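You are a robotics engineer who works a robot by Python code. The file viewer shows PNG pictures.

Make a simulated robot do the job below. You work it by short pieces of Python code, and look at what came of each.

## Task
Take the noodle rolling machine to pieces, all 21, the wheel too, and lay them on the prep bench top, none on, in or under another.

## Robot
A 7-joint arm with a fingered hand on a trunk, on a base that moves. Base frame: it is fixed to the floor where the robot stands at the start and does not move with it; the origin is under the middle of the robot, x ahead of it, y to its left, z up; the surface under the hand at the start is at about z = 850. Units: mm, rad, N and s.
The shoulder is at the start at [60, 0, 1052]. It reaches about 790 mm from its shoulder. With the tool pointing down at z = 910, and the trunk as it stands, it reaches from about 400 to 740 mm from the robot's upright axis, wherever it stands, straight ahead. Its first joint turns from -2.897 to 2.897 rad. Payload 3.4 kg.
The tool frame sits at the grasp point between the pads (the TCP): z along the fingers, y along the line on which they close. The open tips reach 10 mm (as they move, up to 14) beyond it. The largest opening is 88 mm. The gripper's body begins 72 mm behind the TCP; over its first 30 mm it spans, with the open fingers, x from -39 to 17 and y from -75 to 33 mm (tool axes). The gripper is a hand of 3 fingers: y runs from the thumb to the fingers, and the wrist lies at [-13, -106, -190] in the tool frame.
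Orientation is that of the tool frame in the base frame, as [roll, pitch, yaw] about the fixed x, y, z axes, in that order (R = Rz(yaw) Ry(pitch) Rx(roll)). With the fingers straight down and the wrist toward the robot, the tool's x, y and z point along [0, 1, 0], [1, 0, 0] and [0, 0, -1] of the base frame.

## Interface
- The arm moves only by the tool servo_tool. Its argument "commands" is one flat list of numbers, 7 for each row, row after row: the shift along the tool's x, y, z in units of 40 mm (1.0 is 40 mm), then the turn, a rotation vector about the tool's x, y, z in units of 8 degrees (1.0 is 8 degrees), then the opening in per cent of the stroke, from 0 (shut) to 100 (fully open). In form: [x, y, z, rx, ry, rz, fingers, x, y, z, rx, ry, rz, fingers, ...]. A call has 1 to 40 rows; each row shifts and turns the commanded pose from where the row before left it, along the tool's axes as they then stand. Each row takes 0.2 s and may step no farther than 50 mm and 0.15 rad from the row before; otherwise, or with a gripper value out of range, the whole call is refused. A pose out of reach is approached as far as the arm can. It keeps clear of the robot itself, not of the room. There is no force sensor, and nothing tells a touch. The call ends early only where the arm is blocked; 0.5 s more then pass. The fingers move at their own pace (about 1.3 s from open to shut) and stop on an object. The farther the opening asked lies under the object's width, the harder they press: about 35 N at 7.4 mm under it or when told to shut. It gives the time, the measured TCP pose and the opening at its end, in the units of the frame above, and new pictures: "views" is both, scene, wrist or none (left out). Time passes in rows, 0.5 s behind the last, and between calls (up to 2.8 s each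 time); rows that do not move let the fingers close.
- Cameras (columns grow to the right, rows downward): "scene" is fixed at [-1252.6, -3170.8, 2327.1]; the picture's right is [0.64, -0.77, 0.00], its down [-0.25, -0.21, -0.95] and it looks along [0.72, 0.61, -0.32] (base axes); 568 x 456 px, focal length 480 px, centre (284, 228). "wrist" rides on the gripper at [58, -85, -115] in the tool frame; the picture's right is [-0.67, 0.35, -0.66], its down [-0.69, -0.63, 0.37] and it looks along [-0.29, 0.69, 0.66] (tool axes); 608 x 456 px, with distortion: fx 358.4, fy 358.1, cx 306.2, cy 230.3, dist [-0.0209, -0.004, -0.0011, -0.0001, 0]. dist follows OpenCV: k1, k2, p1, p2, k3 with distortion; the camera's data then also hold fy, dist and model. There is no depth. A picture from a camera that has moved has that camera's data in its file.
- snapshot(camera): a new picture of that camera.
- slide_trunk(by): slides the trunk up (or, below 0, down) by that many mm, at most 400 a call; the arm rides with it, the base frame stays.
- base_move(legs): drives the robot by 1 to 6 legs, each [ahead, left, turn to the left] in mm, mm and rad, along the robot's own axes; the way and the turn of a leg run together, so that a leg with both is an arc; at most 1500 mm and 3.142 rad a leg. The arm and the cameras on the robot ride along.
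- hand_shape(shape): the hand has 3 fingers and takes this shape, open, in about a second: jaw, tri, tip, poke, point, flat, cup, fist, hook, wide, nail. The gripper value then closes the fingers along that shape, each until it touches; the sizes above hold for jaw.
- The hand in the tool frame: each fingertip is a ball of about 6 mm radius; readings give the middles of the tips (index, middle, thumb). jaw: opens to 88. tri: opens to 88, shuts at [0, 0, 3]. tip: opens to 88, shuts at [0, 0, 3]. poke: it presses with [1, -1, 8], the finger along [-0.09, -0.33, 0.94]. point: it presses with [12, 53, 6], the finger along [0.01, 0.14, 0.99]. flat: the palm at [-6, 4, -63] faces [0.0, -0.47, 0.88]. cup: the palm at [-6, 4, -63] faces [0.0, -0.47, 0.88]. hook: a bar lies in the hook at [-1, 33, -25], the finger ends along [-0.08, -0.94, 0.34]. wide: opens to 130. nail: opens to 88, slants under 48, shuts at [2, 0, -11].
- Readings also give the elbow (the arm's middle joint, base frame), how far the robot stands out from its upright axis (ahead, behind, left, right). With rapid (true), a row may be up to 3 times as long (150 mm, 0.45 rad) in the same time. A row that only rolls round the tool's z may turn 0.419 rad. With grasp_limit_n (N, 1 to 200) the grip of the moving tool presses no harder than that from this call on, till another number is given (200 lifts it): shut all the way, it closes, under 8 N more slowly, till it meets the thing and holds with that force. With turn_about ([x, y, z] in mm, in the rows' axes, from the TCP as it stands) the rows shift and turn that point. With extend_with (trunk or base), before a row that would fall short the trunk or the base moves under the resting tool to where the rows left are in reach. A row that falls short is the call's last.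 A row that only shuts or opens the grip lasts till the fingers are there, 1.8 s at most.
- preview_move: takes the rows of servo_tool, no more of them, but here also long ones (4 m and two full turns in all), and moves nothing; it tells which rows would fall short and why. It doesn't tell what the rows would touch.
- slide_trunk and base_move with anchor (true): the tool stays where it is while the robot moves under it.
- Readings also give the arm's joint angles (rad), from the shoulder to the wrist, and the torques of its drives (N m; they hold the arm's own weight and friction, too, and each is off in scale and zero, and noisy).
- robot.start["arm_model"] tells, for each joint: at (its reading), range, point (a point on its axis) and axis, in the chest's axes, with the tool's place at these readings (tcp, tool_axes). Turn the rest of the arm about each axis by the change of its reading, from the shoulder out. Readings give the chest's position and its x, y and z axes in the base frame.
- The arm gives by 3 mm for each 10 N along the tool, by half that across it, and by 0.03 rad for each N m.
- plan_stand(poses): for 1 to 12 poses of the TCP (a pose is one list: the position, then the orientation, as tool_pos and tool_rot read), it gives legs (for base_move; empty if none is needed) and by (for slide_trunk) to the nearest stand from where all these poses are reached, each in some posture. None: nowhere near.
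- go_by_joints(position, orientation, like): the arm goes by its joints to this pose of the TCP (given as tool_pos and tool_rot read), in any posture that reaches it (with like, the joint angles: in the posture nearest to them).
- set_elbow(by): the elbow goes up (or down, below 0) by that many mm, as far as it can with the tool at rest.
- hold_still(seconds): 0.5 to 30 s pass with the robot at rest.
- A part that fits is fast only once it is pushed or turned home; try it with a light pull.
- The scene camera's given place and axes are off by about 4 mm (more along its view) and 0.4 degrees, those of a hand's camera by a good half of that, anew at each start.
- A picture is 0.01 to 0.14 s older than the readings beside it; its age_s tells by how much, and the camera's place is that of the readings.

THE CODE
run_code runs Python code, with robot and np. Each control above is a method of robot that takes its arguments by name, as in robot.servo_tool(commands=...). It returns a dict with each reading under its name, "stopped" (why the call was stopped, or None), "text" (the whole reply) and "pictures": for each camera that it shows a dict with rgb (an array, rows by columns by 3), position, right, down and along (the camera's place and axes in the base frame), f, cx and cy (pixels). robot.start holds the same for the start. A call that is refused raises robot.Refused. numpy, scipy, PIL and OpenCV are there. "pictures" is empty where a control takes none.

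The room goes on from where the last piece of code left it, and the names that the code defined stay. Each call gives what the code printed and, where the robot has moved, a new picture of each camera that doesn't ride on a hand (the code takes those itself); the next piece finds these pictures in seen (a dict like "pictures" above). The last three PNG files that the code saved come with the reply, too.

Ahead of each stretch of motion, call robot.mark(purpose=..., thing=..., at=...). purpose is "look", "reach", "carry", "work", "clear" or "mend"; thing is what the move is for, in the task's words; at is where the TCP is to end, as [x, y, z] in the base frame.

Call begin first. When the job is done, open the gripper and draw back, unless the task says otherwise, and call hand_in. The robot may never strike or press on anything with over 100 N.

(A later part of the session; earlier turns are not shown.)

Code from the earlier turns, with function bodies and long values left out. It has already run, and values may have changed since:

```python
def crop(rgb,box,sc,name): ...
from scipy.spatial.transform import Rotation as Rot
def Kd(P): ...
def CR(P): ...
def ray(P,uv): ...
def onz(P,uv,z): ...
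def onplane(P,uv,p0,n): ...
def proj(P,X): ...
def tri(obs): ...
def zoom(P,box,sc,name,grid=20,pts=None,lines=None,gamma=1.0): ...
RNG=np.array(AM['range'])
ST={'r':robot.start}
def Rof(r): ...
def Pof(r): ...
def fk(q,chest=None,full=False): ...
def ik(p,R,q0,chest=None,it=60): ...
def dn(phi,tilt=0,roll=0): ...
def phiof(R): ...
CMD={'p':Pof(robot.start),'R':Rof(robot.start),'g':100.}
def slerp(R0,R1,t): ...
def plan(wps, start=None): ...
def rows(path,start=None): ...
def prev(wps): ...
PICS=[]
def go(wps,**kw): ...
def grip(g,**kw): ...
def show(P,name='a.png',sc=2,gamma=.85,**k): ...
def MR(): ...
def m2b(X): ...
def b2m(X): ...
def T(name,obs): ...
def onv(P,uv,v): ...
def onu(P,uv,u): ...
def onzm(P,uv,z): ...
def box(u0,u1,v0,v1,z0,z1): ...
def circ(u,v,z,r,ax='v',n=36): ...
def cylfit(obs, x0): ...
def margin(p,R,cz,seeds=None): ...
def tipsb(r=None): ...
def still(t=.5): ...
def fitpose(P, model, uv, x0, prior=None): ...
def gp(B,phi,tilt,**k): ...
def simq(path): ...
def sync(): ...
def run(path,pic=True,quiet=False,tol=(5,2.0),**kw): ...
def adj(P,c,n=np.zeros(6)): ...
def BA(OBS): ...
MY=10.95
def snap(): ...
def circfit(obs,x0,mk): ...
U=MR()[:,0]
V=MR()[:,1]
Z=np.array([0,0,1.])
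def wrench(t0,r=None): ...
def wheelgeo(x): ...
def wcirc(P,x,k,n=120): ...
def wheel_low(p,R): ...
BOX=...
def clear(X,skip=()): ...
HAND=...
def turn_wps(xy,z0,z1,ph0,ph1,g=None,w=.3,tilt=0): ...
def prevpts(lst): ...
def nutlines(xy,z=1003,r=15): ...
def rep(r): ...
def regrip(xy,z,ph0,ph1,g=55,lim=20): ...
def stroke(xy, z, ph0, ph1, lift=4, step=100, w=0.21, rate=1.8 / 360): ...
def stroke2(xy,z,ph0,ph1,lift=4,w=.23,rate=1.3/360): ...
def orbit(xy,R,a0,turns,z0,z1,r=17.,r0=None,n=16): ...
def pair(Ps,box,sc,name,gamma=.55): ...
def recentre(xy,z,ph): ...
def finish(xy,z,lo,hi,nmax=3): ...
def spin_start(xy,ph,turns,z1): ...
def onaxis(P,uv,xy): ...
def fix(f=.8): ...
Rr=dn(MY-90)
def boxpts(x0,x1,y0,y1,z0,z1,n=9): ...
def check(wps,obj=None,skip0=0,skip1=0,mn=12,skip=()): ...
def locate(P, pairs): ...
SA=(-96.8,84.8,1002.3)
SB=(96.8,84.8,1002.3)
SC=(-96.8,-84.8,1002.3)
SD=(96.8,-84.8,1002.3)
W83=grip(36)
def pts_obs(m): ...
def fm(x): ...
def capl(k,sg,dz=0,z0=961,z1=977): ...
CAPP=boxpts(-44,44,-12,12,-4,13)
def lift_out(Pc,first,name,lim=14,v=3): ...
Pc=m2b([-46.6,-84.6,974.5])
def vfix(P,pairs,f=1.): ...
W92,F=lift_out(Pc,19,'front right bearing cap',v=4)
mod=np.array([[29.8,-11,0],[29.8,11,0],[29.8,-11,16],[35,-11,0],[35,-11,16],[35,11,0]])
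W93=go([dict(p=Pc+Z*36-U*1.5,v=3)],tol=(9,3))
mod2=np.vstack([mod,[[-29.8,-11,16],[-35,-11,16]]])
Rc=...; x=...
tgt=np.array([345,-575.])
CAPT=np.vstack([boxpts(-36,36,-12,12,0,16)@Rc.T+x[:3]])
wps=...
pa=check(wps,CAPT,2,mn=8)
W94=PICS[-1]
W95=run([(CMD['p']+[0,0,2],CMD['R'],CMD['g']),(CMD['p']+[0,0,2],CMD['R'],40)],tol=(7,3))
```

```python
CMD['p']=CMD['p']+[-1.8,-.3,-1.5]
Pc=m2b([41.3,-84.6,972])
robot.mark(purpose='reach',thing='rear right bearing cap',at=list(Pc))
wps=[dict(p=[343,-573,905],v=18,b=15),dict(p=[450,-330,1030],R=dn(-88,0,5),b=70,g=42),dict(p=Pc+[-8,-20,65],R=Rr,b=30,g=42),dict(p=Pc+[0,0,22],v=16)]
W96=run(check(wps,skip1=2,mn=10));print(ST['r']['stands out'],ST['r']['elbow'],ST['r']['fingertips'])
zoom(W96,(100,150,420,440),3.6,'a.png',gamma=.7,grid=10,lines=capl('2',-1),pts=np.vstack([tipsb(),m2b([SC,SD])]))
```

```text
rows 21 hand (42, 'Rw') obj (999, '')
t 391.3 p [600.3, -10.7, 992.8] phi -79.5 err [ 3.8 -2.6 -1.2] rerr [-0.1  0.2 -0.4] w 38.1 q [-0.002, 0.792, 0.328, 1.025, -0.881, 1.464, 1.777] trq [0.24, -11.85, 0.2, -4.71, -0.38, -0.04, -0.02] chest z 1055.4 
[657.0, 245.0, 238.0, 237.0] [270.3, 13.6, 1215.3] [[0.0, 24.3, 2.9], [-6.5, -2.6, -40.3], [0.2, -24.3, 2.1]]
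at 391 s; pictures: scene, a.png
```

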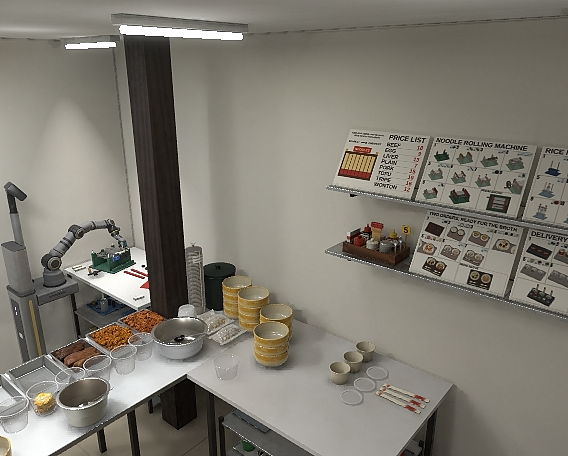

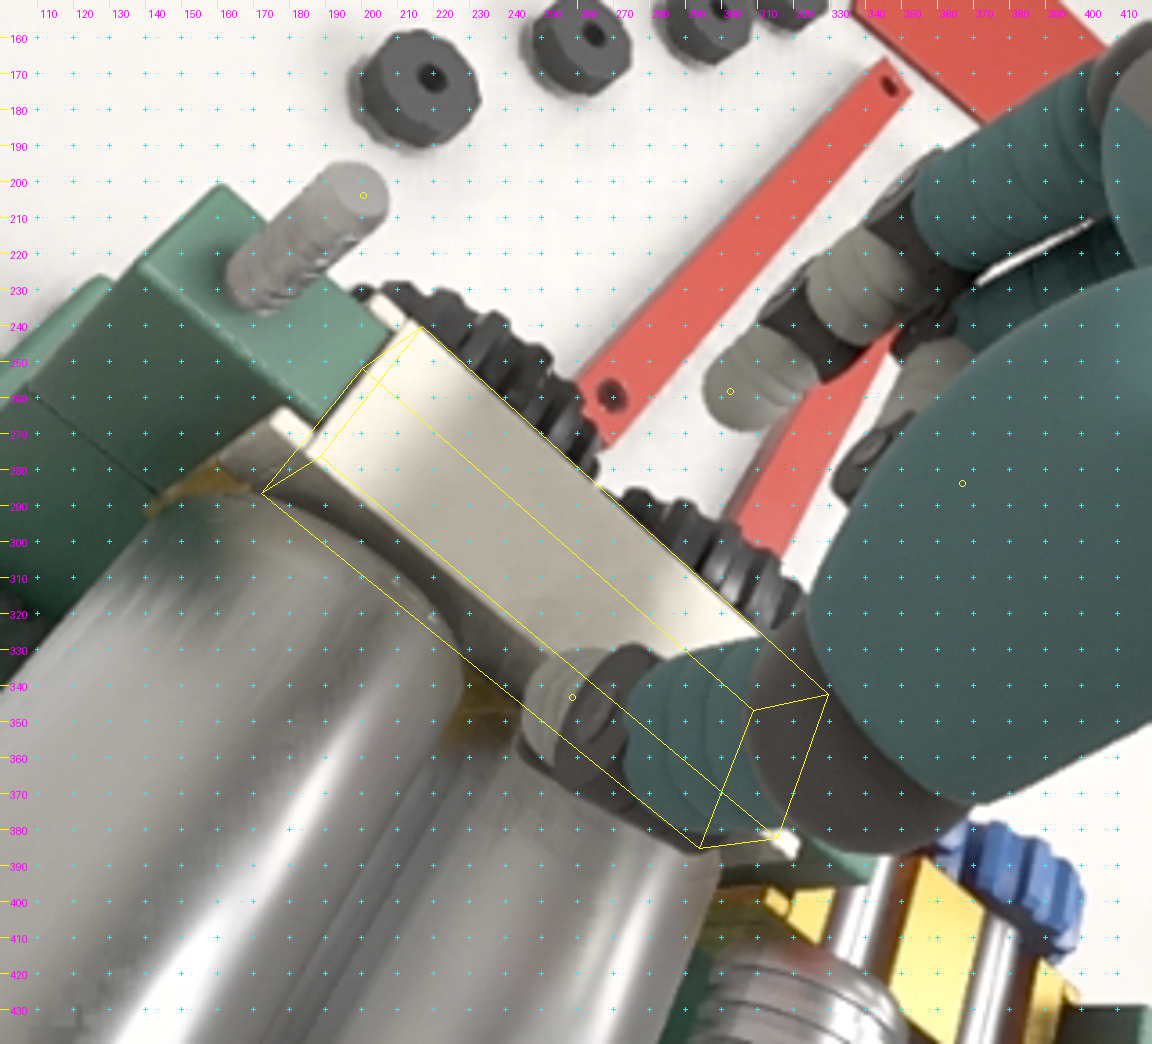

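```python
vfix(W96,[((79.7,-73.6,977),(185,275)),((79.7,-95.7,977),(215,239)),((2.8,-73.6,977),(313,381)),(SD,(199.5,202.5))],1)
tf=ST['r']['joint torques']
Pc=m2b([41.3,-84.6,971.5])
go([dict(p=Pc+Z*10,v=6,b=2),dict(p=Pc,v=4)],pic=False);print(wrench(tf)@MR(),b2m(tipsb()).ravel())
W97=grip(0,grasp_limit_n=9);print(wrench(tf)@MR(),b2m(tipsb()).ravel())
robot.mark(purpose='work',thing='rear right bearing cap: lift it out',at=list(Pc+Z*40))
W98=go([dict(p=Pc+Z*8,v=2.5)],tol=(9,3));print(wrench(tf)@MR(),ST['r']['fingertips'])
zoom(W98,(140,180,400,420),4.5,'a.png',gamma=.7,grid=10,lines=capl('2',-1,8))
```

```text
vis [-0.9  0.1  0.8] res [ 1.4 -0.2 -0.2  0.1  0.4 -0.  -1.4  0.1] true-cmd [ 2.9 -2.5 -0.4]
t 392.9 p [596.7, -7.0, 971.6] phi -79.5 err [0.2 1.1 0.1] rerr [-0.1  0.2 -0.4] w 38.1 q [0.021, 0.803, 0.365, 1.089, -0.916, 1.428, 1.838] trq [-0.19, -11.04, 0.41, -4.85, -0.36, 0.06, 0.04] chest z 1055.6 
[-0.2  0.2 -0.7] [  41.5 -107.8  968.7   35.4  -80.9 1011.9   42.1  -59.2  969.5]
t 394.0 p [596.6, -7.0, 971.6] phi -79.5 err [0.1 1.1 0.1] rerr [-0.1  0.2 -0.4] w 28.8 q [0.021, 0.801, 0.365, 1.091, -0.915, 1.428, 1.838] trq [0.18, -11.17, 0.23, -4.88, -0.46, 0.11, 0.02] chest z 1055.6 
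[-0.3 -0.3 -0.5] [  41.7 -106.9  969.1   35.3  -80.9 1011.9   43.4  -67.1  970. ]
t 395.4 p [598.0, -7.1, 978.4] phi -79.5 err [ 1.5  1.  -1.1] rerr [-0.1  0.2 -0.4] w 21.1 q [0.017, 0.796, 0.365, 1.073, -0.911, 1.443, 1.824] trq [0.19, -11.18, 0.22, -5.36, -0.57, 0.16, -0.02] chest z 1055.6 
[-0.3 -0.5 -0. ] [[0.5, 18.1, 3.3], [-6.9, -2.6, -45.9], [0.0, -14.3, 3.6]]
at 395 s; pictures: scene, a.png
```

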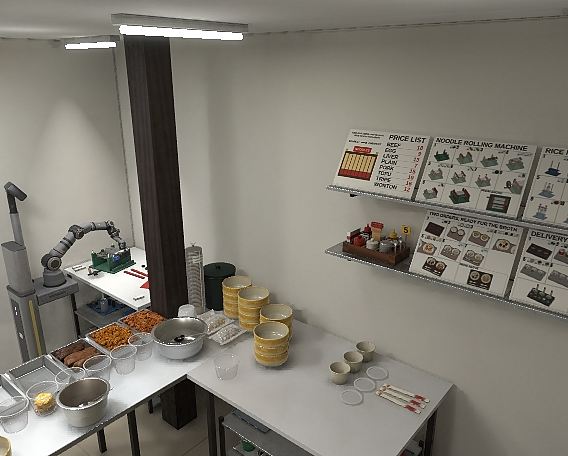

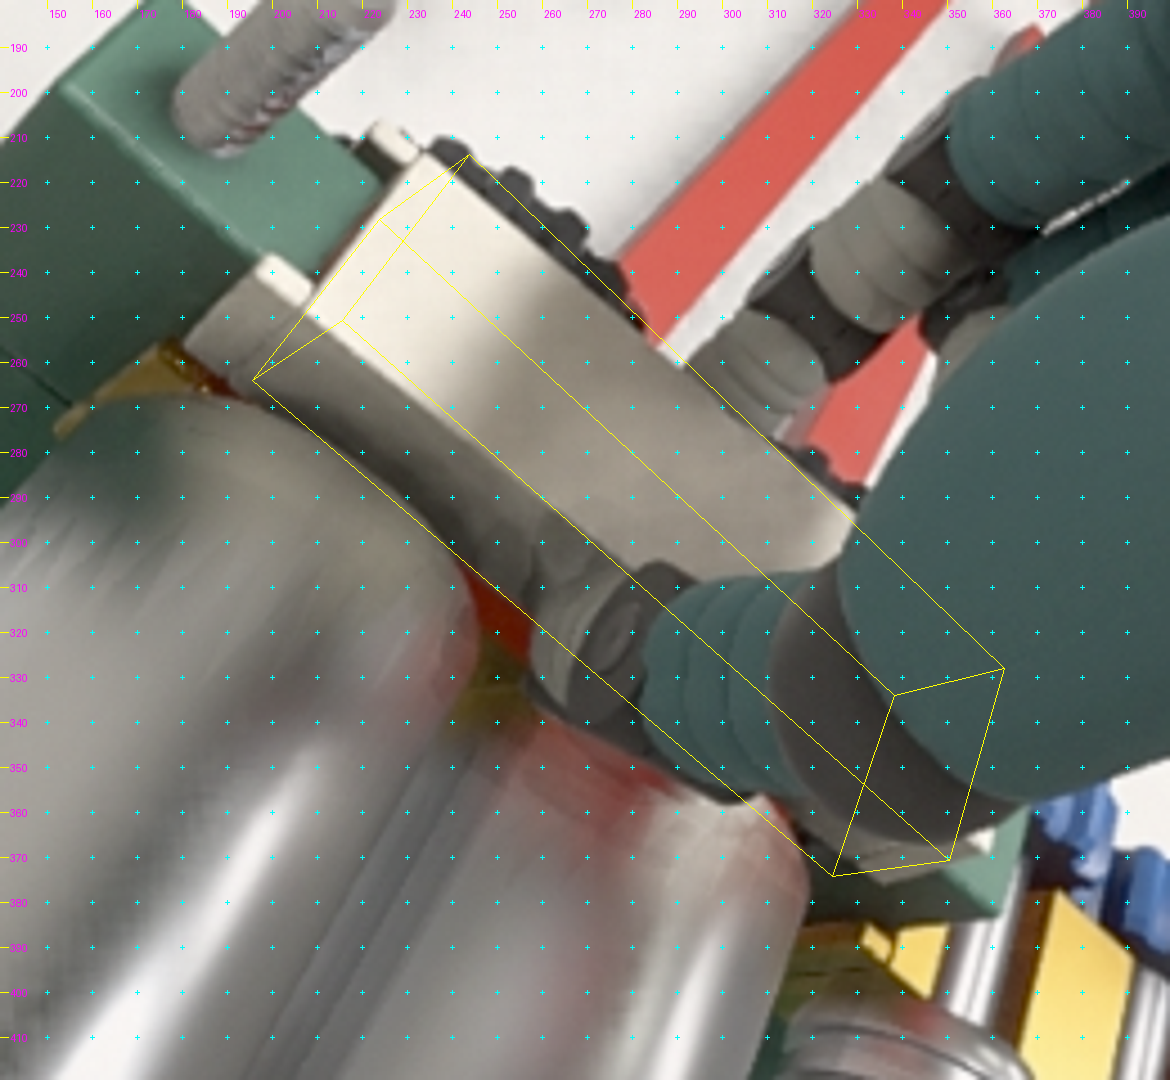

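```python
W99=go([dict(p=Pc+Z*20,v=3,b=2),dict(p=Pc+Z*38,v=5)],tol=(9,3));print(wrench(tf)@MR(),ST['r']['fingertips'])
zoom(W99,(140,180,400,420),4.5,'a.png',gamma=.7,grid=10,lines=capl('2',-1,36))
```

```text
t 397.7 p [596.9, -7.7, 1008.1] phi -79.5 err [ 0.4  0.4 -1.4] rerr [-0.1  0.2 -0.4] w 22.4 q [0.012, 0.773, 0.363, 1.012, -0.897, 1.501, 1.766] trq [0.37, -11.77, 0.3, -5.31, -0.44, 0.1, -0.01] chest z 1055.6 
[-0.4 -0.1  0.5] [[-0.3, 19.1, 2.5], [-6.9, -2.6, -45.9], [0.8, -12.4, 1.9]]
at 398 s; pictures: scene, a.png
```

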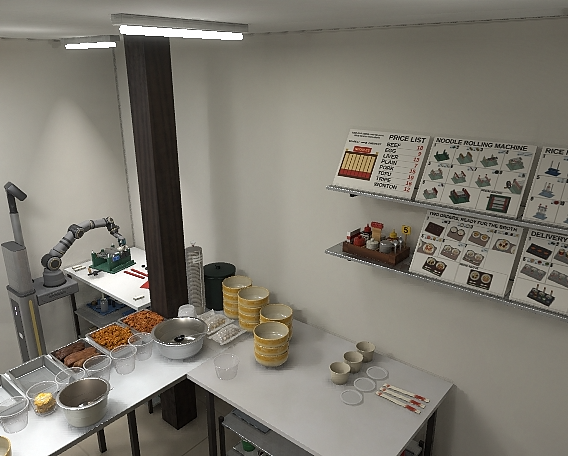

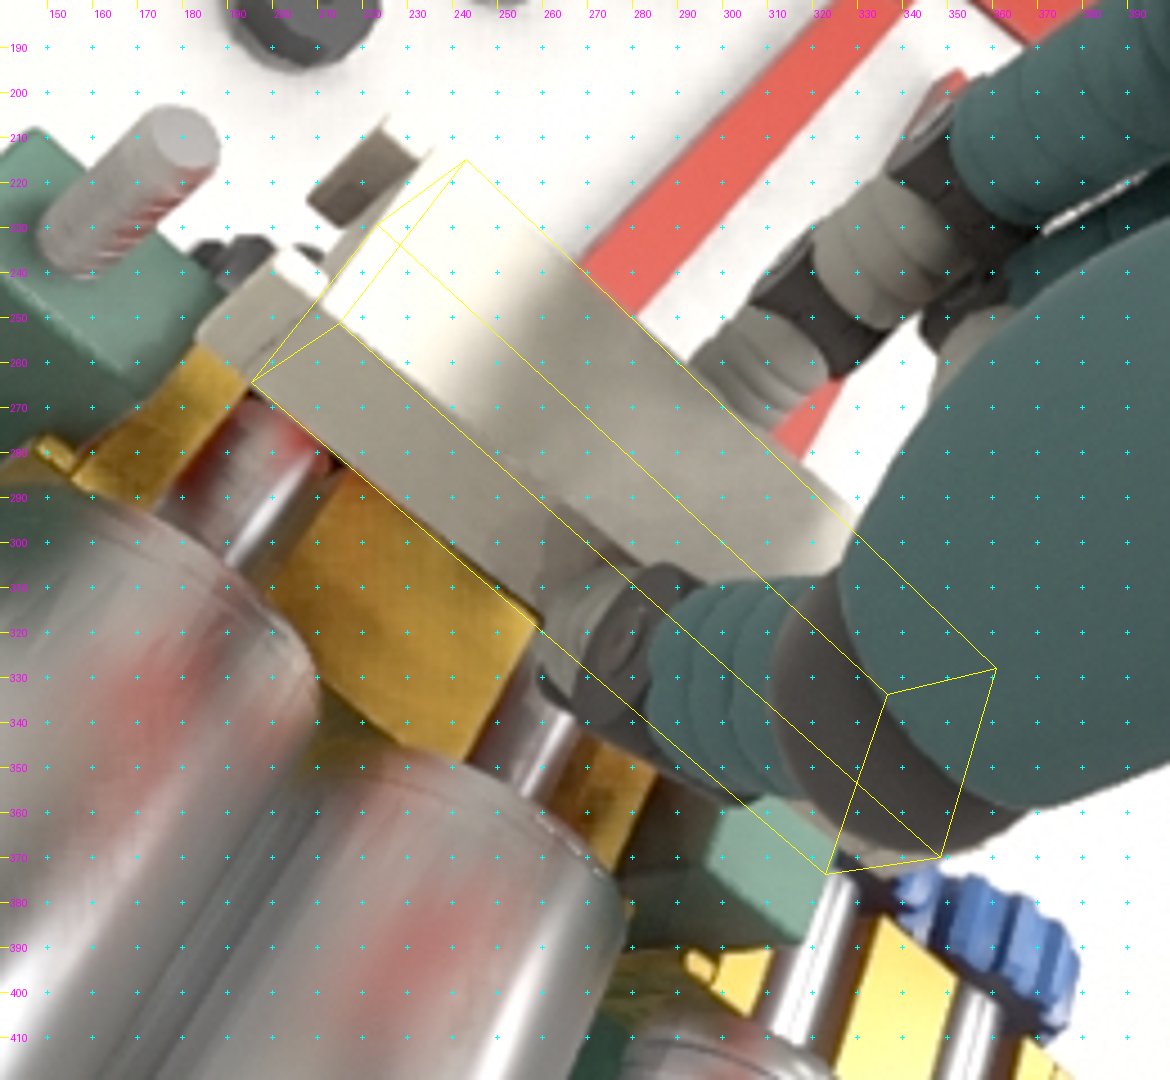

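```python
tgt=np.array([345,-387.])
robot.mark(purpose='carry',thing='rear right bearing cap',at=[tgt[0],tgt[1],863])
wps=[dict(p=Pc+Z*50-V*22,v=12,b=10),dict(p=[545,-130,1015],R=dn(-82),v=24,b=45),dict(p=[420,-300,925],R=dn(-87),v=30,b=50),dict(p=[tgt[0],tgt[1],892],R=dn(-90),v=22,b=15),dict(p=[tgt[0],tgt[1],865],v=7)]
W100=run(check(wps,CAPP,2,mn=8),tol=(7,3));print(ST['r']['stands out'])
W101=grip(40,tol=(7,3))
show(W101)
```

```text
rows 23 hand (40, 'Rw') obj (30, 'roll')
t 403.3 p [343.0, -384.8, 865.3] phi -90.5 err [-2.   2.2  0.3] rerr [ 0.3 -0.  -0.5] w 22.8 q [0.798, 0.515, -0.002, 1.906, -1.105, 0.489, 1.723] trq [-0.56, -8.77, -0.76, -3.79, -0.23, 0.04, 0.02] chest z 1056.4 
[421.0, 245.0, 237.0, 424.0]
t 404.7 p [343.2, -384.6, 865.1] phi -90.5 err [-1.8  2.4  0.1] rerr [ 0.3  0.1 -0.5] w 35.0 q [0.796, 0.515, -0.002, 1.906, -1.105, 0.49, 1.724] trq [0.04, -8.82, -0.69, -4.14, -0.16, 0.01, 0.01] chest z 1056.4
at 405 s; pictures: scene, a.png
```

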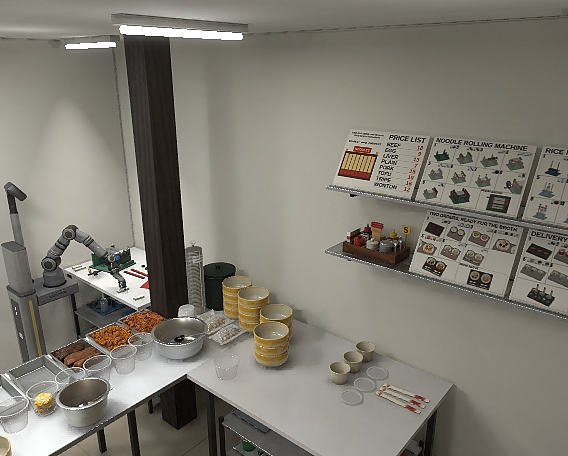

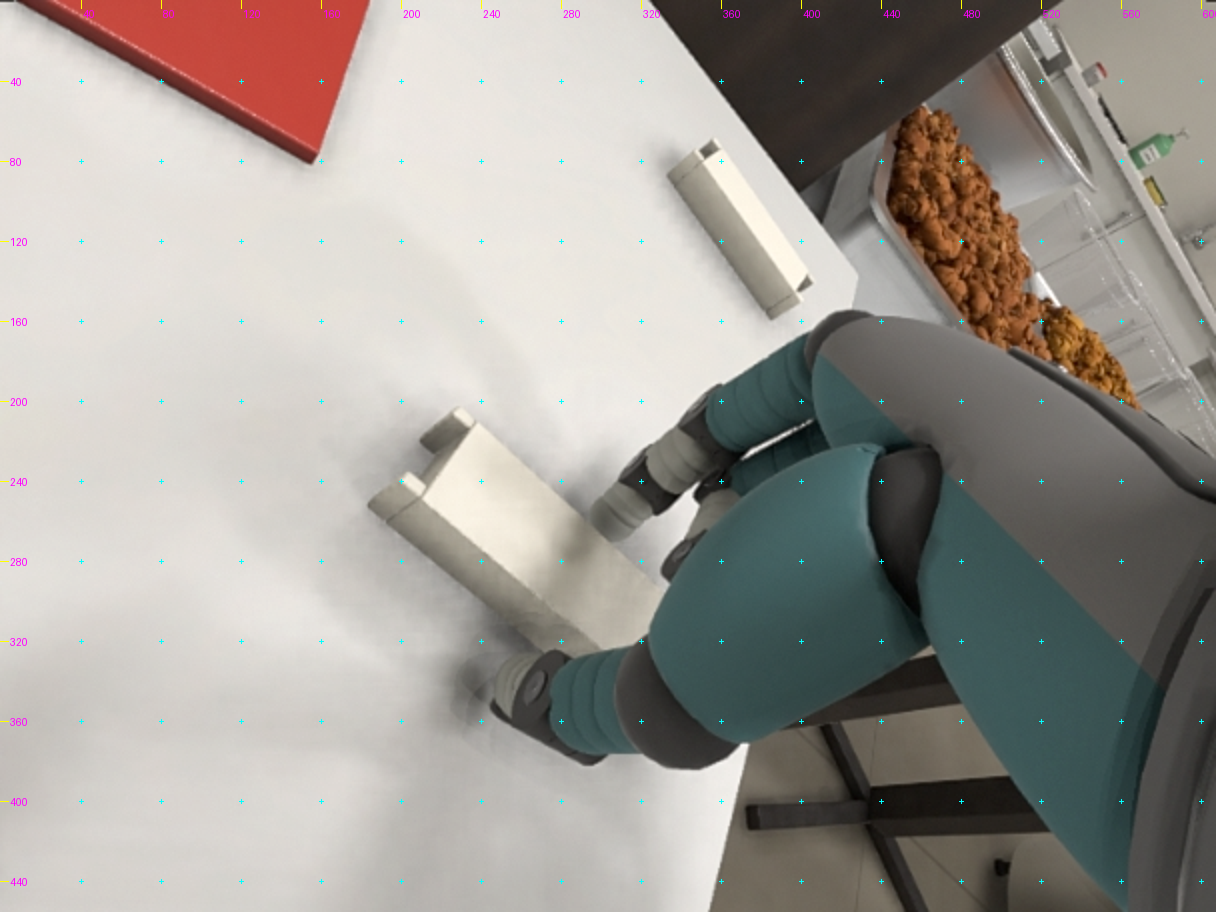

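```python
print([onz(W83,uv,860.5) for uv in [(17,117),(58,91),(437,387),(436,420)]],onz(W101,(156,81),850),onz(W101,(428,138),850),onz(W101,(355,455),850))
ZA=953.
def roller_grasp(uc,r,ang,tilt,op,v=-5,gap=1.5):
    # thumb ball at angle ang on the roller; returns open pose and closed pose
    R=dn(MY,tilt);a=np.radians(ang);th=m2b([uc+(r+6)*np.cos(a),v,ZA+(r+6)*np.sin(a)]);y=R[:,1]
    c=m2b([uc,v,ZA]);chord=2*np.dot(c-th,y)
    po=th-y*gap+y*(op/2+6)-R[:,2]*2.5;pc=th+y*chord/2-R[:,2]*2.5
    return R,po,pc
def rol(uc,r,dz=0,vs=(-72,-30,0,30,72)): return sum([circ(uc,v,ZA+dz,r) for v in vs],[])
Rg,po,pc=roller_grasp(64,21.6,142,24,53);print(b2m(po),b2m(pc))
CMD['p']=CMD['p']+[-1,1.2,0]
robot.mark(purpose='reach',thing='rear smooth roller',at=list(po))
wps=[dict(p=[345,-384,905],v=18,b=15),dict(p=[470,-200,1050],R=dn(-45,8),b=70,g=60,w=.14),dict(p=po+Z*75-U*12,R=dn(MY,20),g=85,w=.14)]
run(check(wps,mn=10),pic=False)
r=robot.hand_shape(shape='jaw');ST['r']=r;CMD['g']=100
wps=[dict(p=po+Z*25,R=Rg,g=61,v=10)];print(prev(wps+[dict(p=po),dict(p=pc+Z*20),dict(p=pc+Z*65-U*8,R=dn(MY,12))]))
W102=go(wps);print(ST['r']['fingertips'],b2m(tipsb()))
show(W102,lines=rol(64,21.6,vs=(72,))+rol(18.5,21.6,vs=(72,)),pts=np.vstack([tipsb(),m2b([SA,SB,SC,SD])]))
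```

```text
[array([ 525.5, -111.3,  860.5]), array([ 542.9, -109.2,  860.5]), array([ 567.2, -328.2,  860.5]), array([ 549.9, -330.5,  860.5])] [ 446.2 -434.3  850. ] [ 270.9 -663.9  850. ] [ 268.7 -354.   850. ]
[ 71.6  -5.  959.7] [ 67.7  -5.  961.4]
rows 17 hand (48, 'roll') obj (999, '')
t 408.7 p [599.7, 73.5, 1034.9] phi 10.7 err [ 0.3 -0.   0.2] rerr [-0.   0.1 -0.2] w 73.1 q [0.208, 0.826, 0.698, 0.857, -0.525, 1.299, 0.119] trq [-0.37, -11.53, 1.2, -4.23, -0.03, -0.32, 0.03] chest z 1056.4 
every row is in reach
fingertips at the last pose, as now bent (base frame): [[647.0, 87.0, 1014.0], [648.0, 73.0, 1013.0], [553.0, 64.0, 1035.0]]
t 411.5 p [613.2, 75.5, 983.6] phi 10.6 err [ 2.1 -0.3 -1.1] rerr [-0.   0.2 -0.3] w 56.8 q [0.133, 0.983, 0.649, 0.724, -0.548, 1.325, 0.098] trq [-0.06, -12.46, 1.3, -4.12, 0.04, -0.28, 0.01] chest z 1054.5 
[[4.7, 32.4, 3.0], [-8.6, 33.7, 2.6], [-0.1, -35.3, 2.8]] [[101.9  -1.1 967.6]
 [103.2 -14.5 967.4]
 [ 40.2  -5.6 995.5]]
at 412 s; pictures: scene, a.png
```

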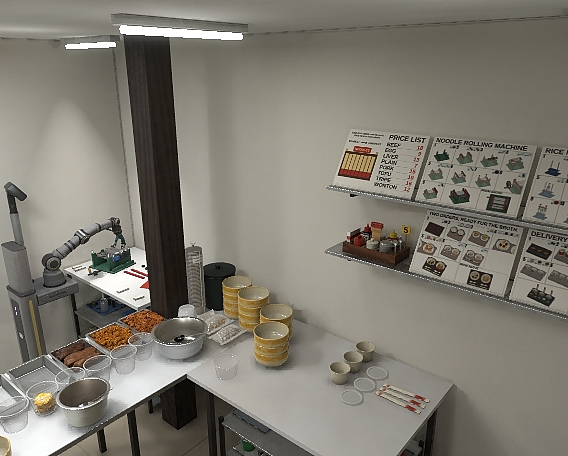

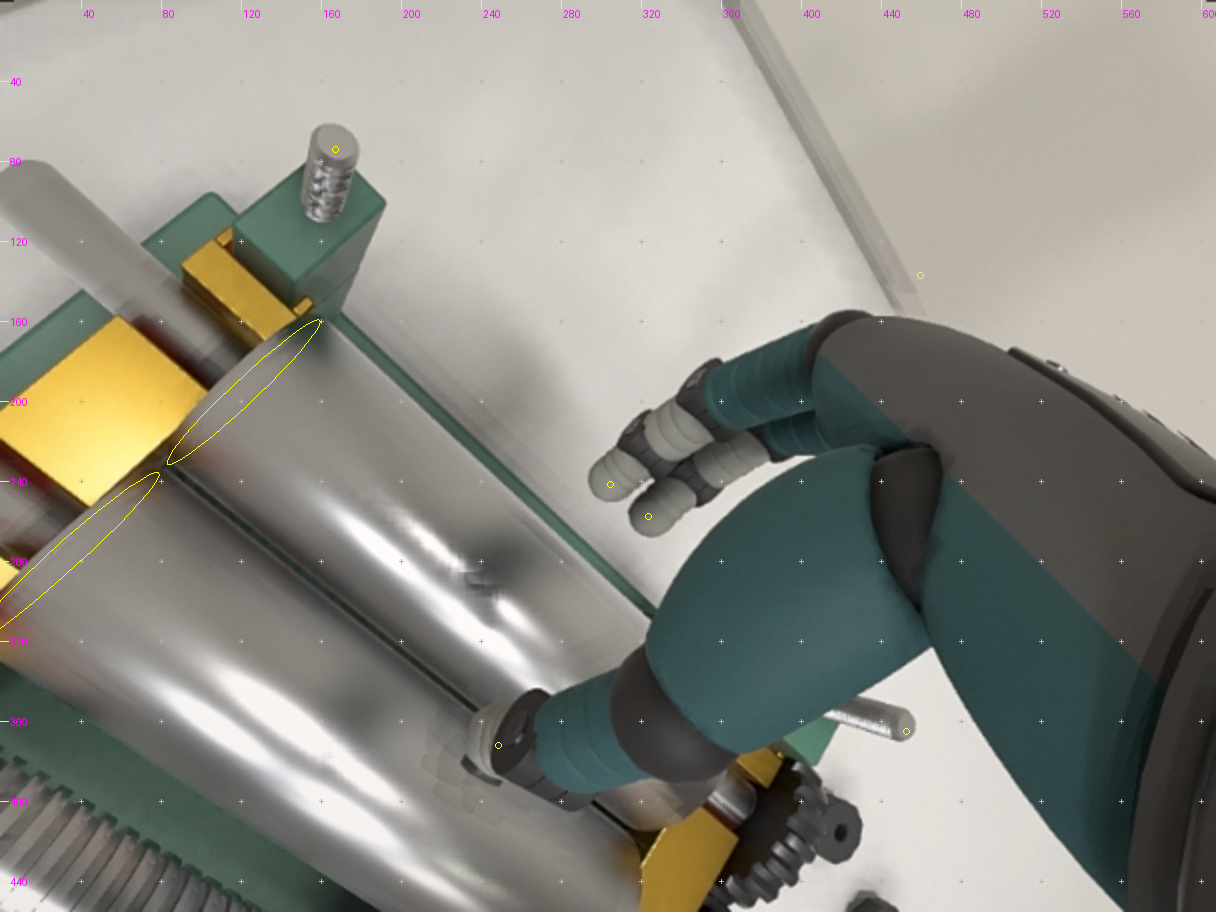

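```python
vfix(W102,[(SB,(168,73.5)),(SD,(455.5,362))],.8)
tf=ST['r']['joint torques']
go([dict(p=po+Z*6,v=7,b=2),dict(p=po,v=4)],pic=False);print(wrench(tf)@MR(),b2m(tipsb()).ravel())
pa=[(po+(pc-po)*s,Rg,g) for s,g in ((.4,50),(.8,38),(1,20))]+[(pc,Rg,0)]
W103=run(pa,grasp_limit_n=32);print(wrench(tf)@MR(),b2m(tipsb()).ravel(),ST['r']['fingertips'])
robot.mark(purpose='work',thing='rear smooth roller: lift it out',at=list(pc+Z*65))
W104=go([dict(p=pc+Z*10,v=3)],tol=(9,3));print(wrench(tf)@MR(),b2m(tipsb()).ravel(),ST['r']['fingertips'])
show(W104,lines=rol(64,21.6,10,vs=(72,-72))+rol(18.5,21.6,vs=(72,))+circ(64,128,963,7))
```

```text
vis [-0.9 -0.2 -0.2] res [ 1.2 -1.2 -1.8  1.8] true-cmd [ 1.1 -0.5 -1.3]
t 412.9 p [612.8, 76.4, 959.7] phi 10.6 err [1.7 0.6 0. ] rerr [-0.1  0.  -0.3] w 54.7 q [0.152, 0.983, 0.641, 0.808, -0.548, 1.248, 0.117] trq [0.12, -11.6, 1.39, -4.27, 0.05, -0.28, 0.02] chest z 1054.5 
[ 0.3 -0.  -1.1] [101.7  -0.2 943.8 102.7 -13.5 943.9  42.1  -4.5 970.5]
t 414.5 p [608.0, 78.0, 962.4] phi 10.9 err [0.7 2.9 1. ] rerr [ 0.2  0.  -0.1] w 28.3 q [0.168, 0.958, 0.646, 0.846, -0.541, 1.236, 0.12] trq [1.97, -9.8, 0.22, -3.29, -0.42, 0.53, 0.01] chest z 1055.6 
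[-2.9 -2.5 -3.9] [ 88.4  -3.3 951.9  88.5 -12.5 950.   48.6  -3.3 968.8] [[-1.1, 22.1, 1.7], [-10.3, 22.9, 3.3], [-1.1, -21.2, 2.4]]
t 415.9 p [611.4, 74.8, 975.1] phi 10.2 err [ 4.1 -0.3  3.7] rerr [ 0.2 -0.6 -0.7] w 21.1 q [0.159, 0.953, 0.644, 0.808, -0.539, 1.264, 0.117] trq [-1.26, -7.3, 1.22, 1.12, 0.93, 2.07, -0.1] chest z 1056.3 
[-10.6   3.3  -8.2] [ 82.9  -3.  968.7  86.8 -15.9 966.3  69.   -4.5 978.2] [[3.2, 12.8, 1.4], [-9.7, 17.5, 2.0], [1.5, -3.7, -1.8]]
at 416 s; pictures: scene, a.png
```

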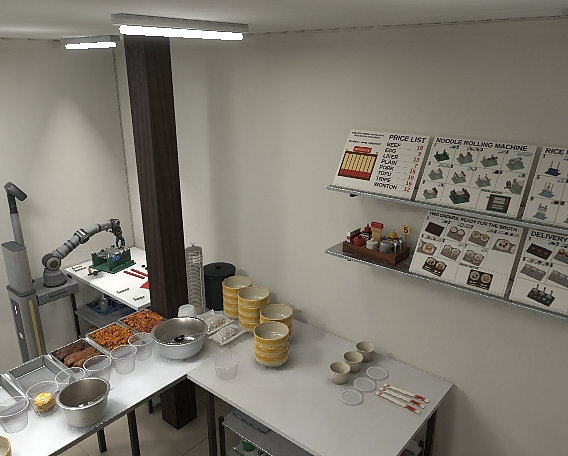

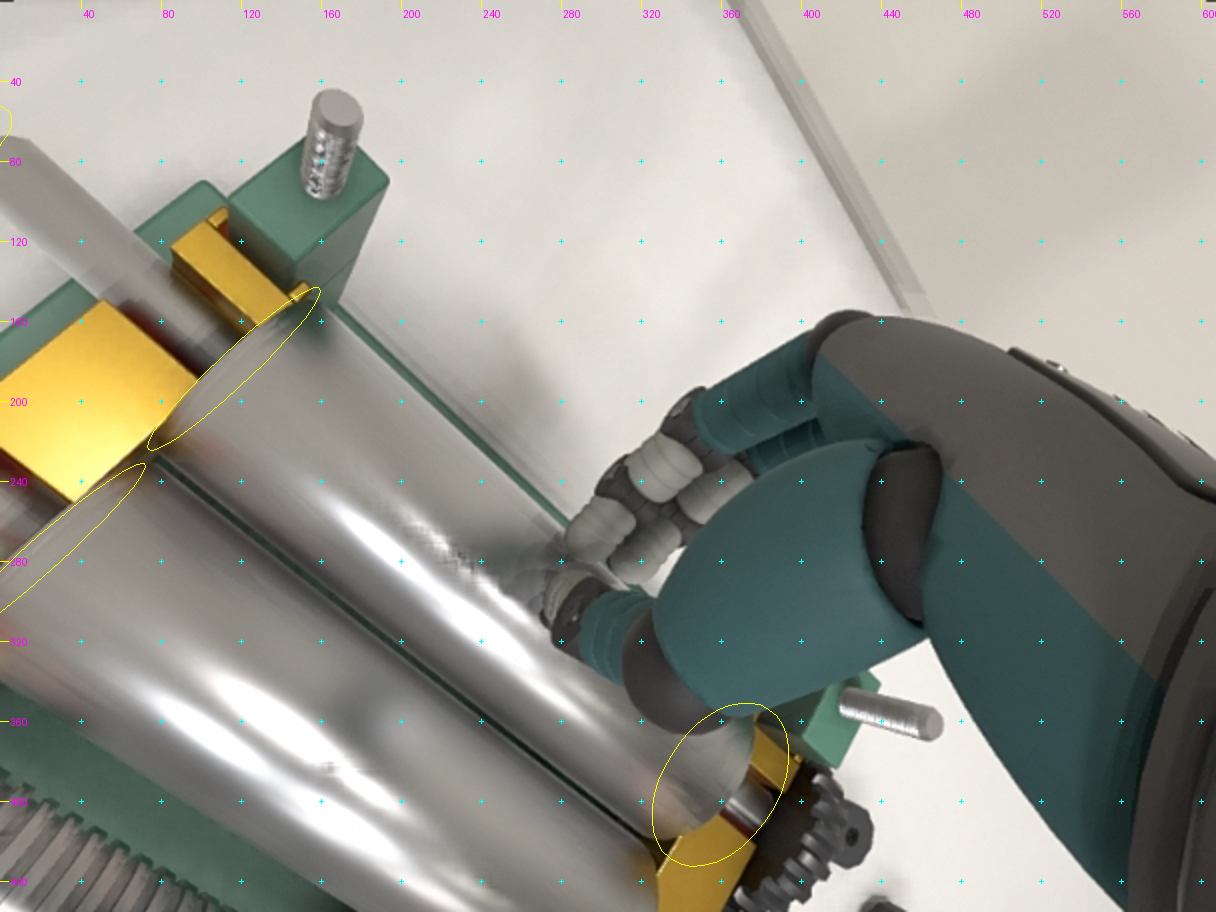

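```python
robot.mark(purpose='mend',thing='rear smooth roller: let go after the grip slid off',at=list(pc+Z*60))
pa=[(CMD['p']+Z*4,Rg,45)];pa+=plan([dict(p=pc+Z*70-U*40,R=dn(MY+15,24),g=50,v=25)],dict(p=pa[0][0],R=Rg,g=45))
run(pa,pic=False,tol=(8,3))
def rgrasp(uc,r,ang,tilt,v=-6,ph=180):
    # hand reversed: thumb ball at angle ang (from +u) on the far side, fingers under the near side
    R=dn(MY+ph,tilt);a=np.radians(ang);th=m2b([uc+(r+6)*np.cos(a),v,ZA+(r+6)*np.sin(a)]);y=R[:,1]
    c=m2b([uc,v,ZA]);return R,th+y*np.dot(c-th,y)-R[:,2]*2.5
for uc,r_,ang,tl in ((-62.8,15.5,46,54),(18.5,21.6,40,50)):
    R1,p1=rgrasp(uc,r_,ang,tl);print(b2m(p1))
    for sg in (1,-1):
        lst=[(m2b([0,-6,1060]),dn(MY+sg*60,30)),(m2b([uc-30,-6,1050]),dn(MY+sg*120,45)),(p1-R1[:,2]*60+Z*20,dn(MY+sg*165,tl)),(p1-R1[:,2]*45,R1),(p1,R1),(p1+Z*65,R1)]
        print(sg,prevpts(lst)[:260].replace('\n',' | '))
```

```text
t 417.4 p [569.4, 68.1, 1031.0] phi 25.7 err [ 1.3  0.6 -0.4] rerr [ 0.2  0.2 -0.3] w 42.9 q [0.314, 0.78, 0.805, 0.995, -0.501, 1.325, -0.117] trq [0.27, -10.93, 1.96, -4.35, 0.19, -0.15, -0.01] chest z 1056.0 
[-62.4  -6.  952.7]
1 every row is in reach | fingertips at the last pose, as now bent (base frame): [[468.0, 43.0, 993.0], [465.0, 57.0, 994.0], [500.0, 54.0, 1040.0]]
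-1 every row is in reach | fingertips at the last pose, as now bent (base frame): [[468.0, 43.0, 993.0], [465.0, 57.0, 994.0], [499.0, 54.0, 1040.0]]
[ 20.3  -6.  951.5]
1 every row is in reach | fingertips at the last pose, as now bent (base frame): [[548.0, 58.0, 993.0], [544.0, 72.0, 994.0], [582.0, 70.0, 1037.0]]
-1 every row is in reach | fingertips at the last pose, as now bent (base frame): [[548.0, 58.0, 993.0], [544.0, 72.0, 994.0], [582.0, 70.0, 1037.0]]
at 417 s; pictures: scene
```

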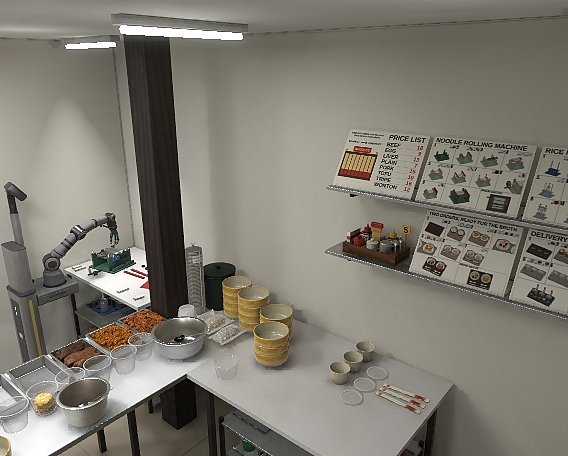

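```python
import inspect
P=snap()
L=rol(-62.8,15.5)+rol(-30.4,15.5)+rol(18.5,21.6)+rol(64,21.6)
show(P,'a.png',lines=L)
S=robot.snapshot(camera='scene')['pictures']['scene']
print(proj(S,np.array([m2b([0,0,900])])) if 'dist' in S or True else '')
zoom(S,(150,150,400,330),5,'b.png',grid=0)
print(BOX); print(HAND.shape)
```

```text
[[113.4 258.6]]
{'base': (-120, 120, -134, 134, 850, 868), 'Lw': (-109, 109, 74, 97, 850, 978), 'Rw': (-109, 109, -97, -74, 850, 978), 'roll': (-82, 87, -112, 104, 928, 977), 'shaft': (55, 71, 97, 129, 944, 960), 'slot': (-106, 106, -131, -115, 850, 896), 'A': (-101.8, -91.8, 79.8, 89.8, 985, 1004), 'B': (91.8, 101.8, 79.8, 89.8, 985, 1004), 'C': (-101.8, -91.8, -89.8, -79.8, 985, 1004), 'D': (91.8, 101.8, -89.8, -79.8, 985, 1004), 'wheel': (-250, -135, -90, 50, 850, 925)}
(15, 3)
at 417 s; pictures: a.png, b.png
```

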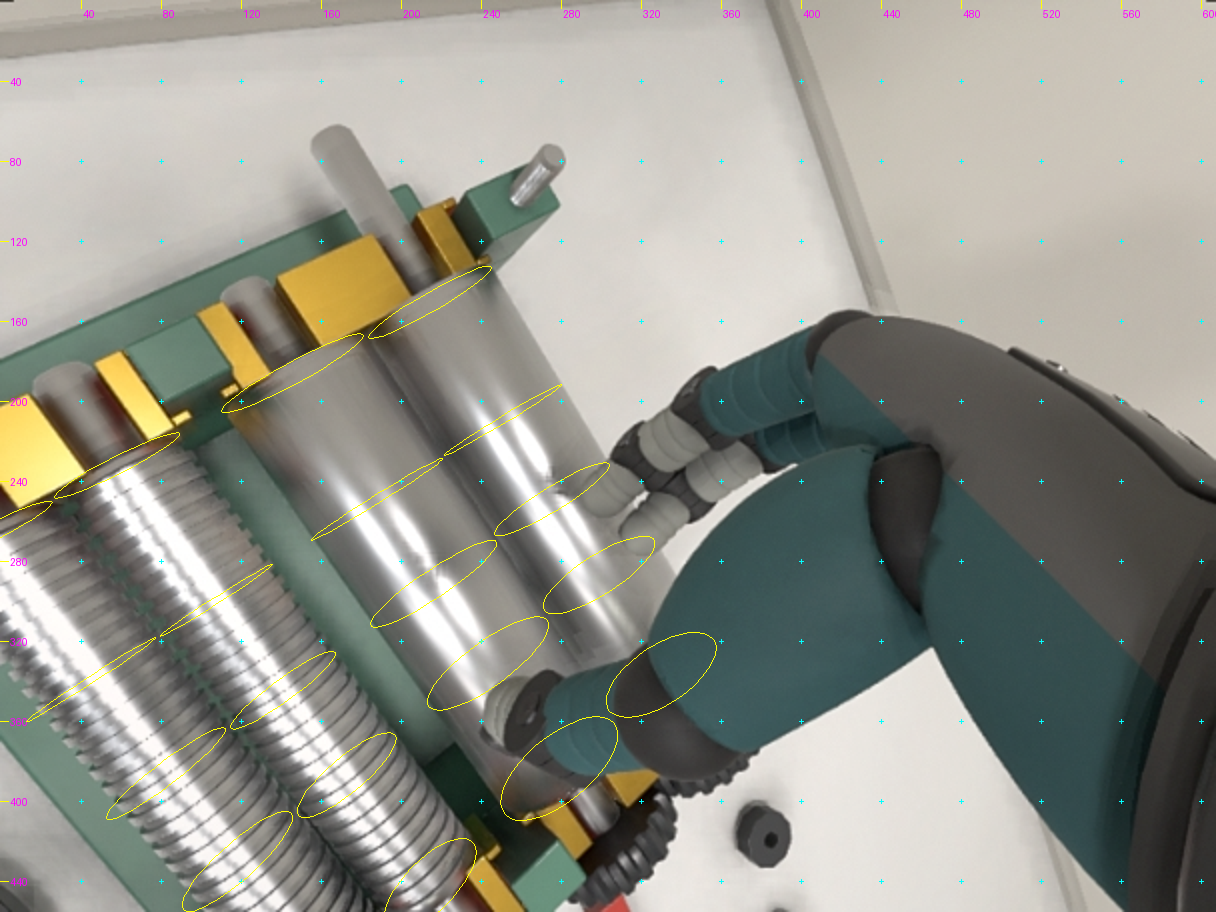

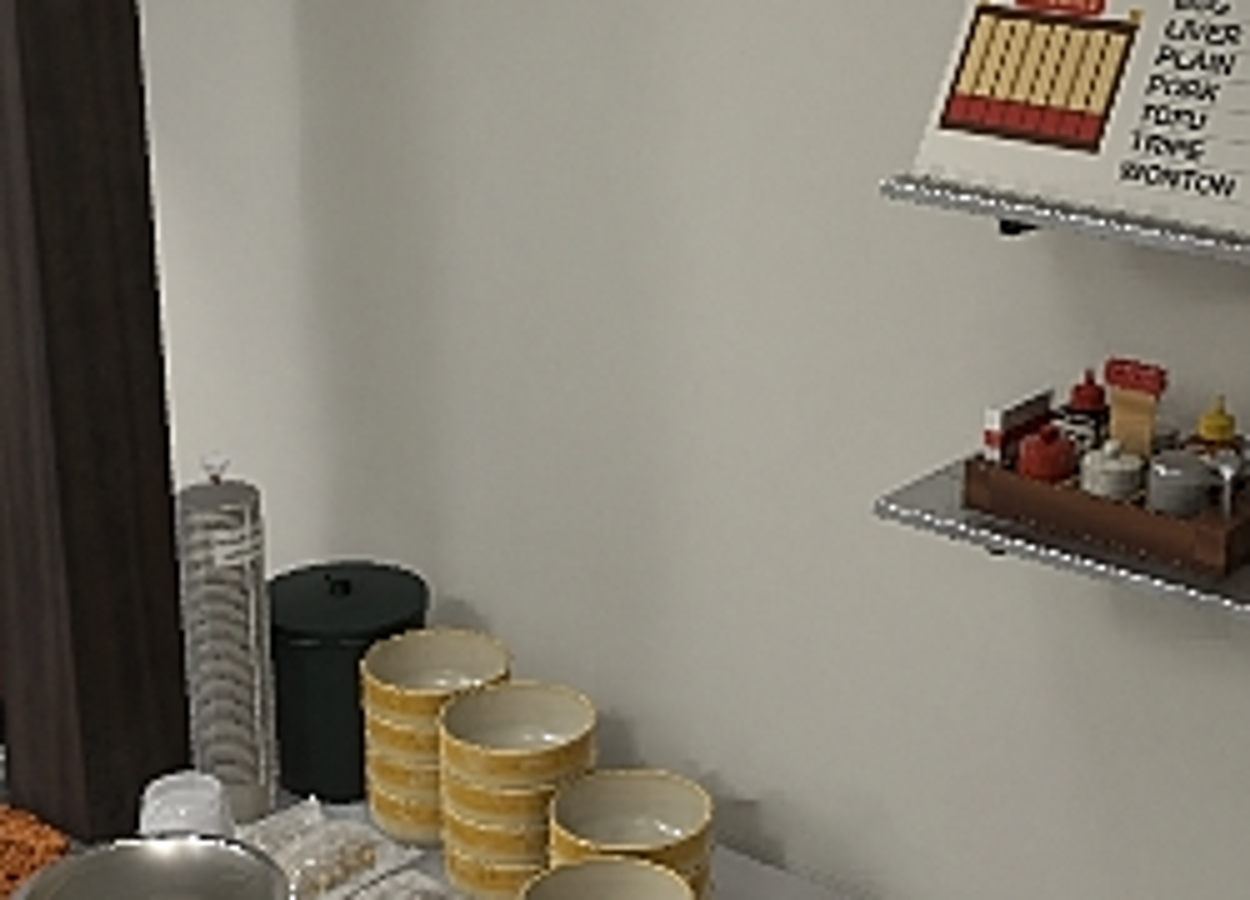

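```python
zoom(S,(40,190,240,330),6,'b.png',grid=0)
R1,p1=rgrasp(-62.8,15.5,46,54,v=-6)
print(b2m(p1),R1)
pre=p1-R1[:,2]*45
print(pre,b2m(pre))
wps=[dict(p=m2b([5,-2,1040]),R=dn(MY+60,30),b=30,g=50),
     dict(p=m2b([-45,-5,1040]),R=dn(MY+120,45),b=30),
     dict(p=m2b([-88,-6,1012]),R=dn(MY+165,52),b=20),
     dict(p=pre,R=R1,g=48)]
print(prev(wps))
pa=plan(wps);print(len(pa))
for p,R,g in pa[::2]: print(np.round(b2m(p)),round(phiof(R),0) if True else '',clear(HAND@R.T+p))
np.set_printoptions(suppress=True,precision=2,linewidth=150)
print(simq(pa)[::2]);print(RNG.T);print(HAND)
```

```text
[-62.4  -6.  952.7] [[ 0.2 -0.6  0.8]
 [-1.  -0.1  0.2]
 [ 0.  -0.8 -0.6]]
[444.   42.4 979.2] [-98.8  -6.  979.2]
every row is in reach
fingertips at the last pose, as now bent (base frame): [[432.0, 37.0, 955.0], [429.0, 50.0, 956.0], [464.0, 47.0, 1002.0]]
24
[  24.   -5. 1033.] 33.0 (45, 'roll')
[  17.   -4. 1035.] 46.0 (47, 'roll')
[  10.   -3. 1038.] 60.0 (48, 'roll')
[   1.   -3. 1039.] 73.0 (49, 'roll')
[ -10.   -3. 1040.] 87.0 (49, 'roll')
[ -21.   -4. 1040.] 100.0 (48, 'roll')
[ -32.   -4. 1039.] 114.0 (47, 'roll')
[ -44.   -5. 1037.] 128.0 (44, 'roll')
[ -56.   -5. 1032.] 142.0 (38, 'roll')
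[ -69.   -6. 1024.] 156.0 (30, 'roll')
[ -82.   -6. 1014.] 170.0 (22, 'roll')
[-94.  -6. 994.] -176.0 (21, 'roll')
[[ 0.32  0.78  0.83  0.99 -0.51  1.35 -0.23  0.  ]
 [ 0.32  0.81  0.87  0.96 -0.52  1.42 -0.46  0.  ]
 [ 0.31  0.82  0.91  0.95 -0.54  1.48 -0.67  0.  ]
 [ 0.33  0.8   0.95  1.   -0.56  1.51 -0.87  0.  ]
 [ 0.36  0.77  0.99  1.09 -0.59  1.51 -1.06  0.  ]
 [ 0.41  0.71  1.04  1.22 -0.62  1.49 -1.24  0.  ]
 [ 0.49  0.65  1.1   1.36 -0.65  1.45 -1.43  0.  ]
 [ 0.6   0.57  1.18  1.52 -0.66  1.38 -1.62  0.01]
 [ 0.76  0.5   1.3   1.69 -0.65  1.28 -1.82  0.01]
 [ 0.99  0.43  1.47  1.86 -0.64  1.16 -2.05  0.01]
 [ 1.25  0.44  1.68  2.01 -0.67  1.05 -2.26  0.01]
 [ 1.4   0.55  1.8   2.16 -0.77  0.96 -2.45  0.02]]
[[-2.86 -1.47 -2.57  0.03 -2.86 -2.01 -3.  ]
 [ 2.86  2.06  2.57  2.57  2.86  2.01  3.  ]]
[[   0.  -20.    3.]
 [   0.   20.    3.]
 [   0.   45.  -30.]
 [   0.  -50.  -35.]
 [  20.  -60.  -70.]
 [ -30.  -60.  -70.]
 [   0.  -75.  -85.]
 [  75. -100. -115.]
 [  58.  -70. -100.]
 [  75.  -70. -115.]
 [  17.   33.  -80.]
 [ -39.   33.  -80.]
 [ -58. -106. -190.]
 [  32. -106. -190.]
 [ -13. -142. -163.]]
at 417 s; pictures: scene, b.png
```

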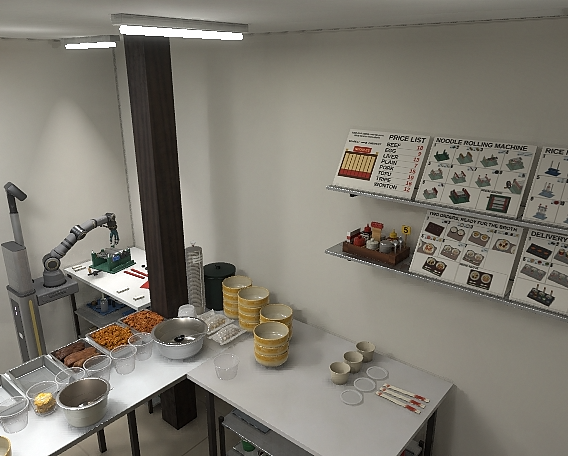

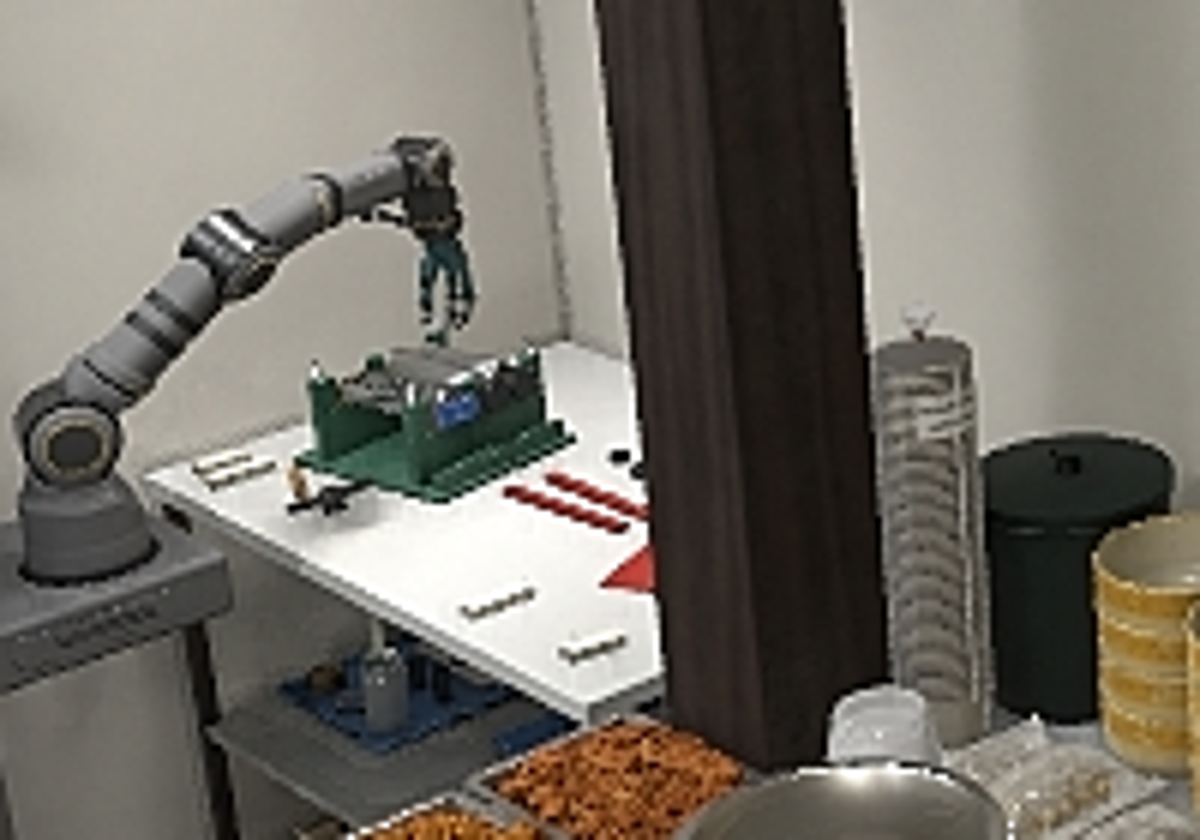

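```python
Q=simq(pa)
for q in Q[::3]:
    p,R,pts,axs=fk(q[:7],full=True);print(np.round(pts[3]),np.round(pts[5]))
print(ST['r']['elbow'],fk(ST['r']['joint angles'],full=True)[2])
```

```text
[ 259.  -40. 1224.] [ 557.   49. 1249.]
[ 263.  -39. 1219.] [ 559.   56. 1254.]
[ 260.  -40. 1222.] [ 551.   70. 1256.]
[ 247.  -45. 1236.] [ 529.   87. 1256.]
[ 224.  -54. 1255.] [ 496.  100. 1252.]
[ 192.  -65. 1275.] [ 454.  102. 1243.]
[ 151.  -76. 1291.] [ 409.   87. 1229.]
[ 120. -107. 1289.] [ 370.   61. 1206.]
[258.9, -37.3, 1225.0] [[  60.3    -1.    902.8 ]
 [  60.4    -1.1  1056.3 ]
 [ 112.76  -18.1  1111.78]
 [ 258.41  -39.58 1224.56]
 [ 358.63  -23.03 1251.79]
 [ 557.94   46.53 1247.08]
 [ 571.92   53.64 1178.88]]
at 417 s; pictures: none, as the robot has not moved
```

```python
robot.mark(purpose='reach',thing='front cutter roller',at=list(p1))
P=go(wps)
L=rol(-62.8,15.5)+rol(-30.4,15.5)+rol(18.5,21.6)+rol(64,21.6)
show(P,'a.png',lines=L,pts=np.array([SA,SB,SC,SD]))
print(b2m(tipsb()),ST['r']['elbow'],ST['r']['joint angles'])
```

```text
t 422.7 p [445.0, 43.5, 979.4] phi -169.5 err [0.97 1.06 0.24] rerr [ 0.15 -0.15 -0.3 ] w 42.1 q [1.426, 0.627, 1.799, 2.217, -0.848, 0.927, -2.522] trq [0.3, -2.65, 2.7, -3.76, -0.19, -0.26, -0.05] chest z 1055.5 
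[[-110.11  -10.13  954.82]
 [-111.41    3.38  956.2 ]
 [ -78.85   -5.69  999.99]] [112.0, -141.2, 1271.7] [1.426, 0.627, 1.799, 2.217, -0.848, 0.927, -2.522]
at 423 s; pictures: scene, a.png
```

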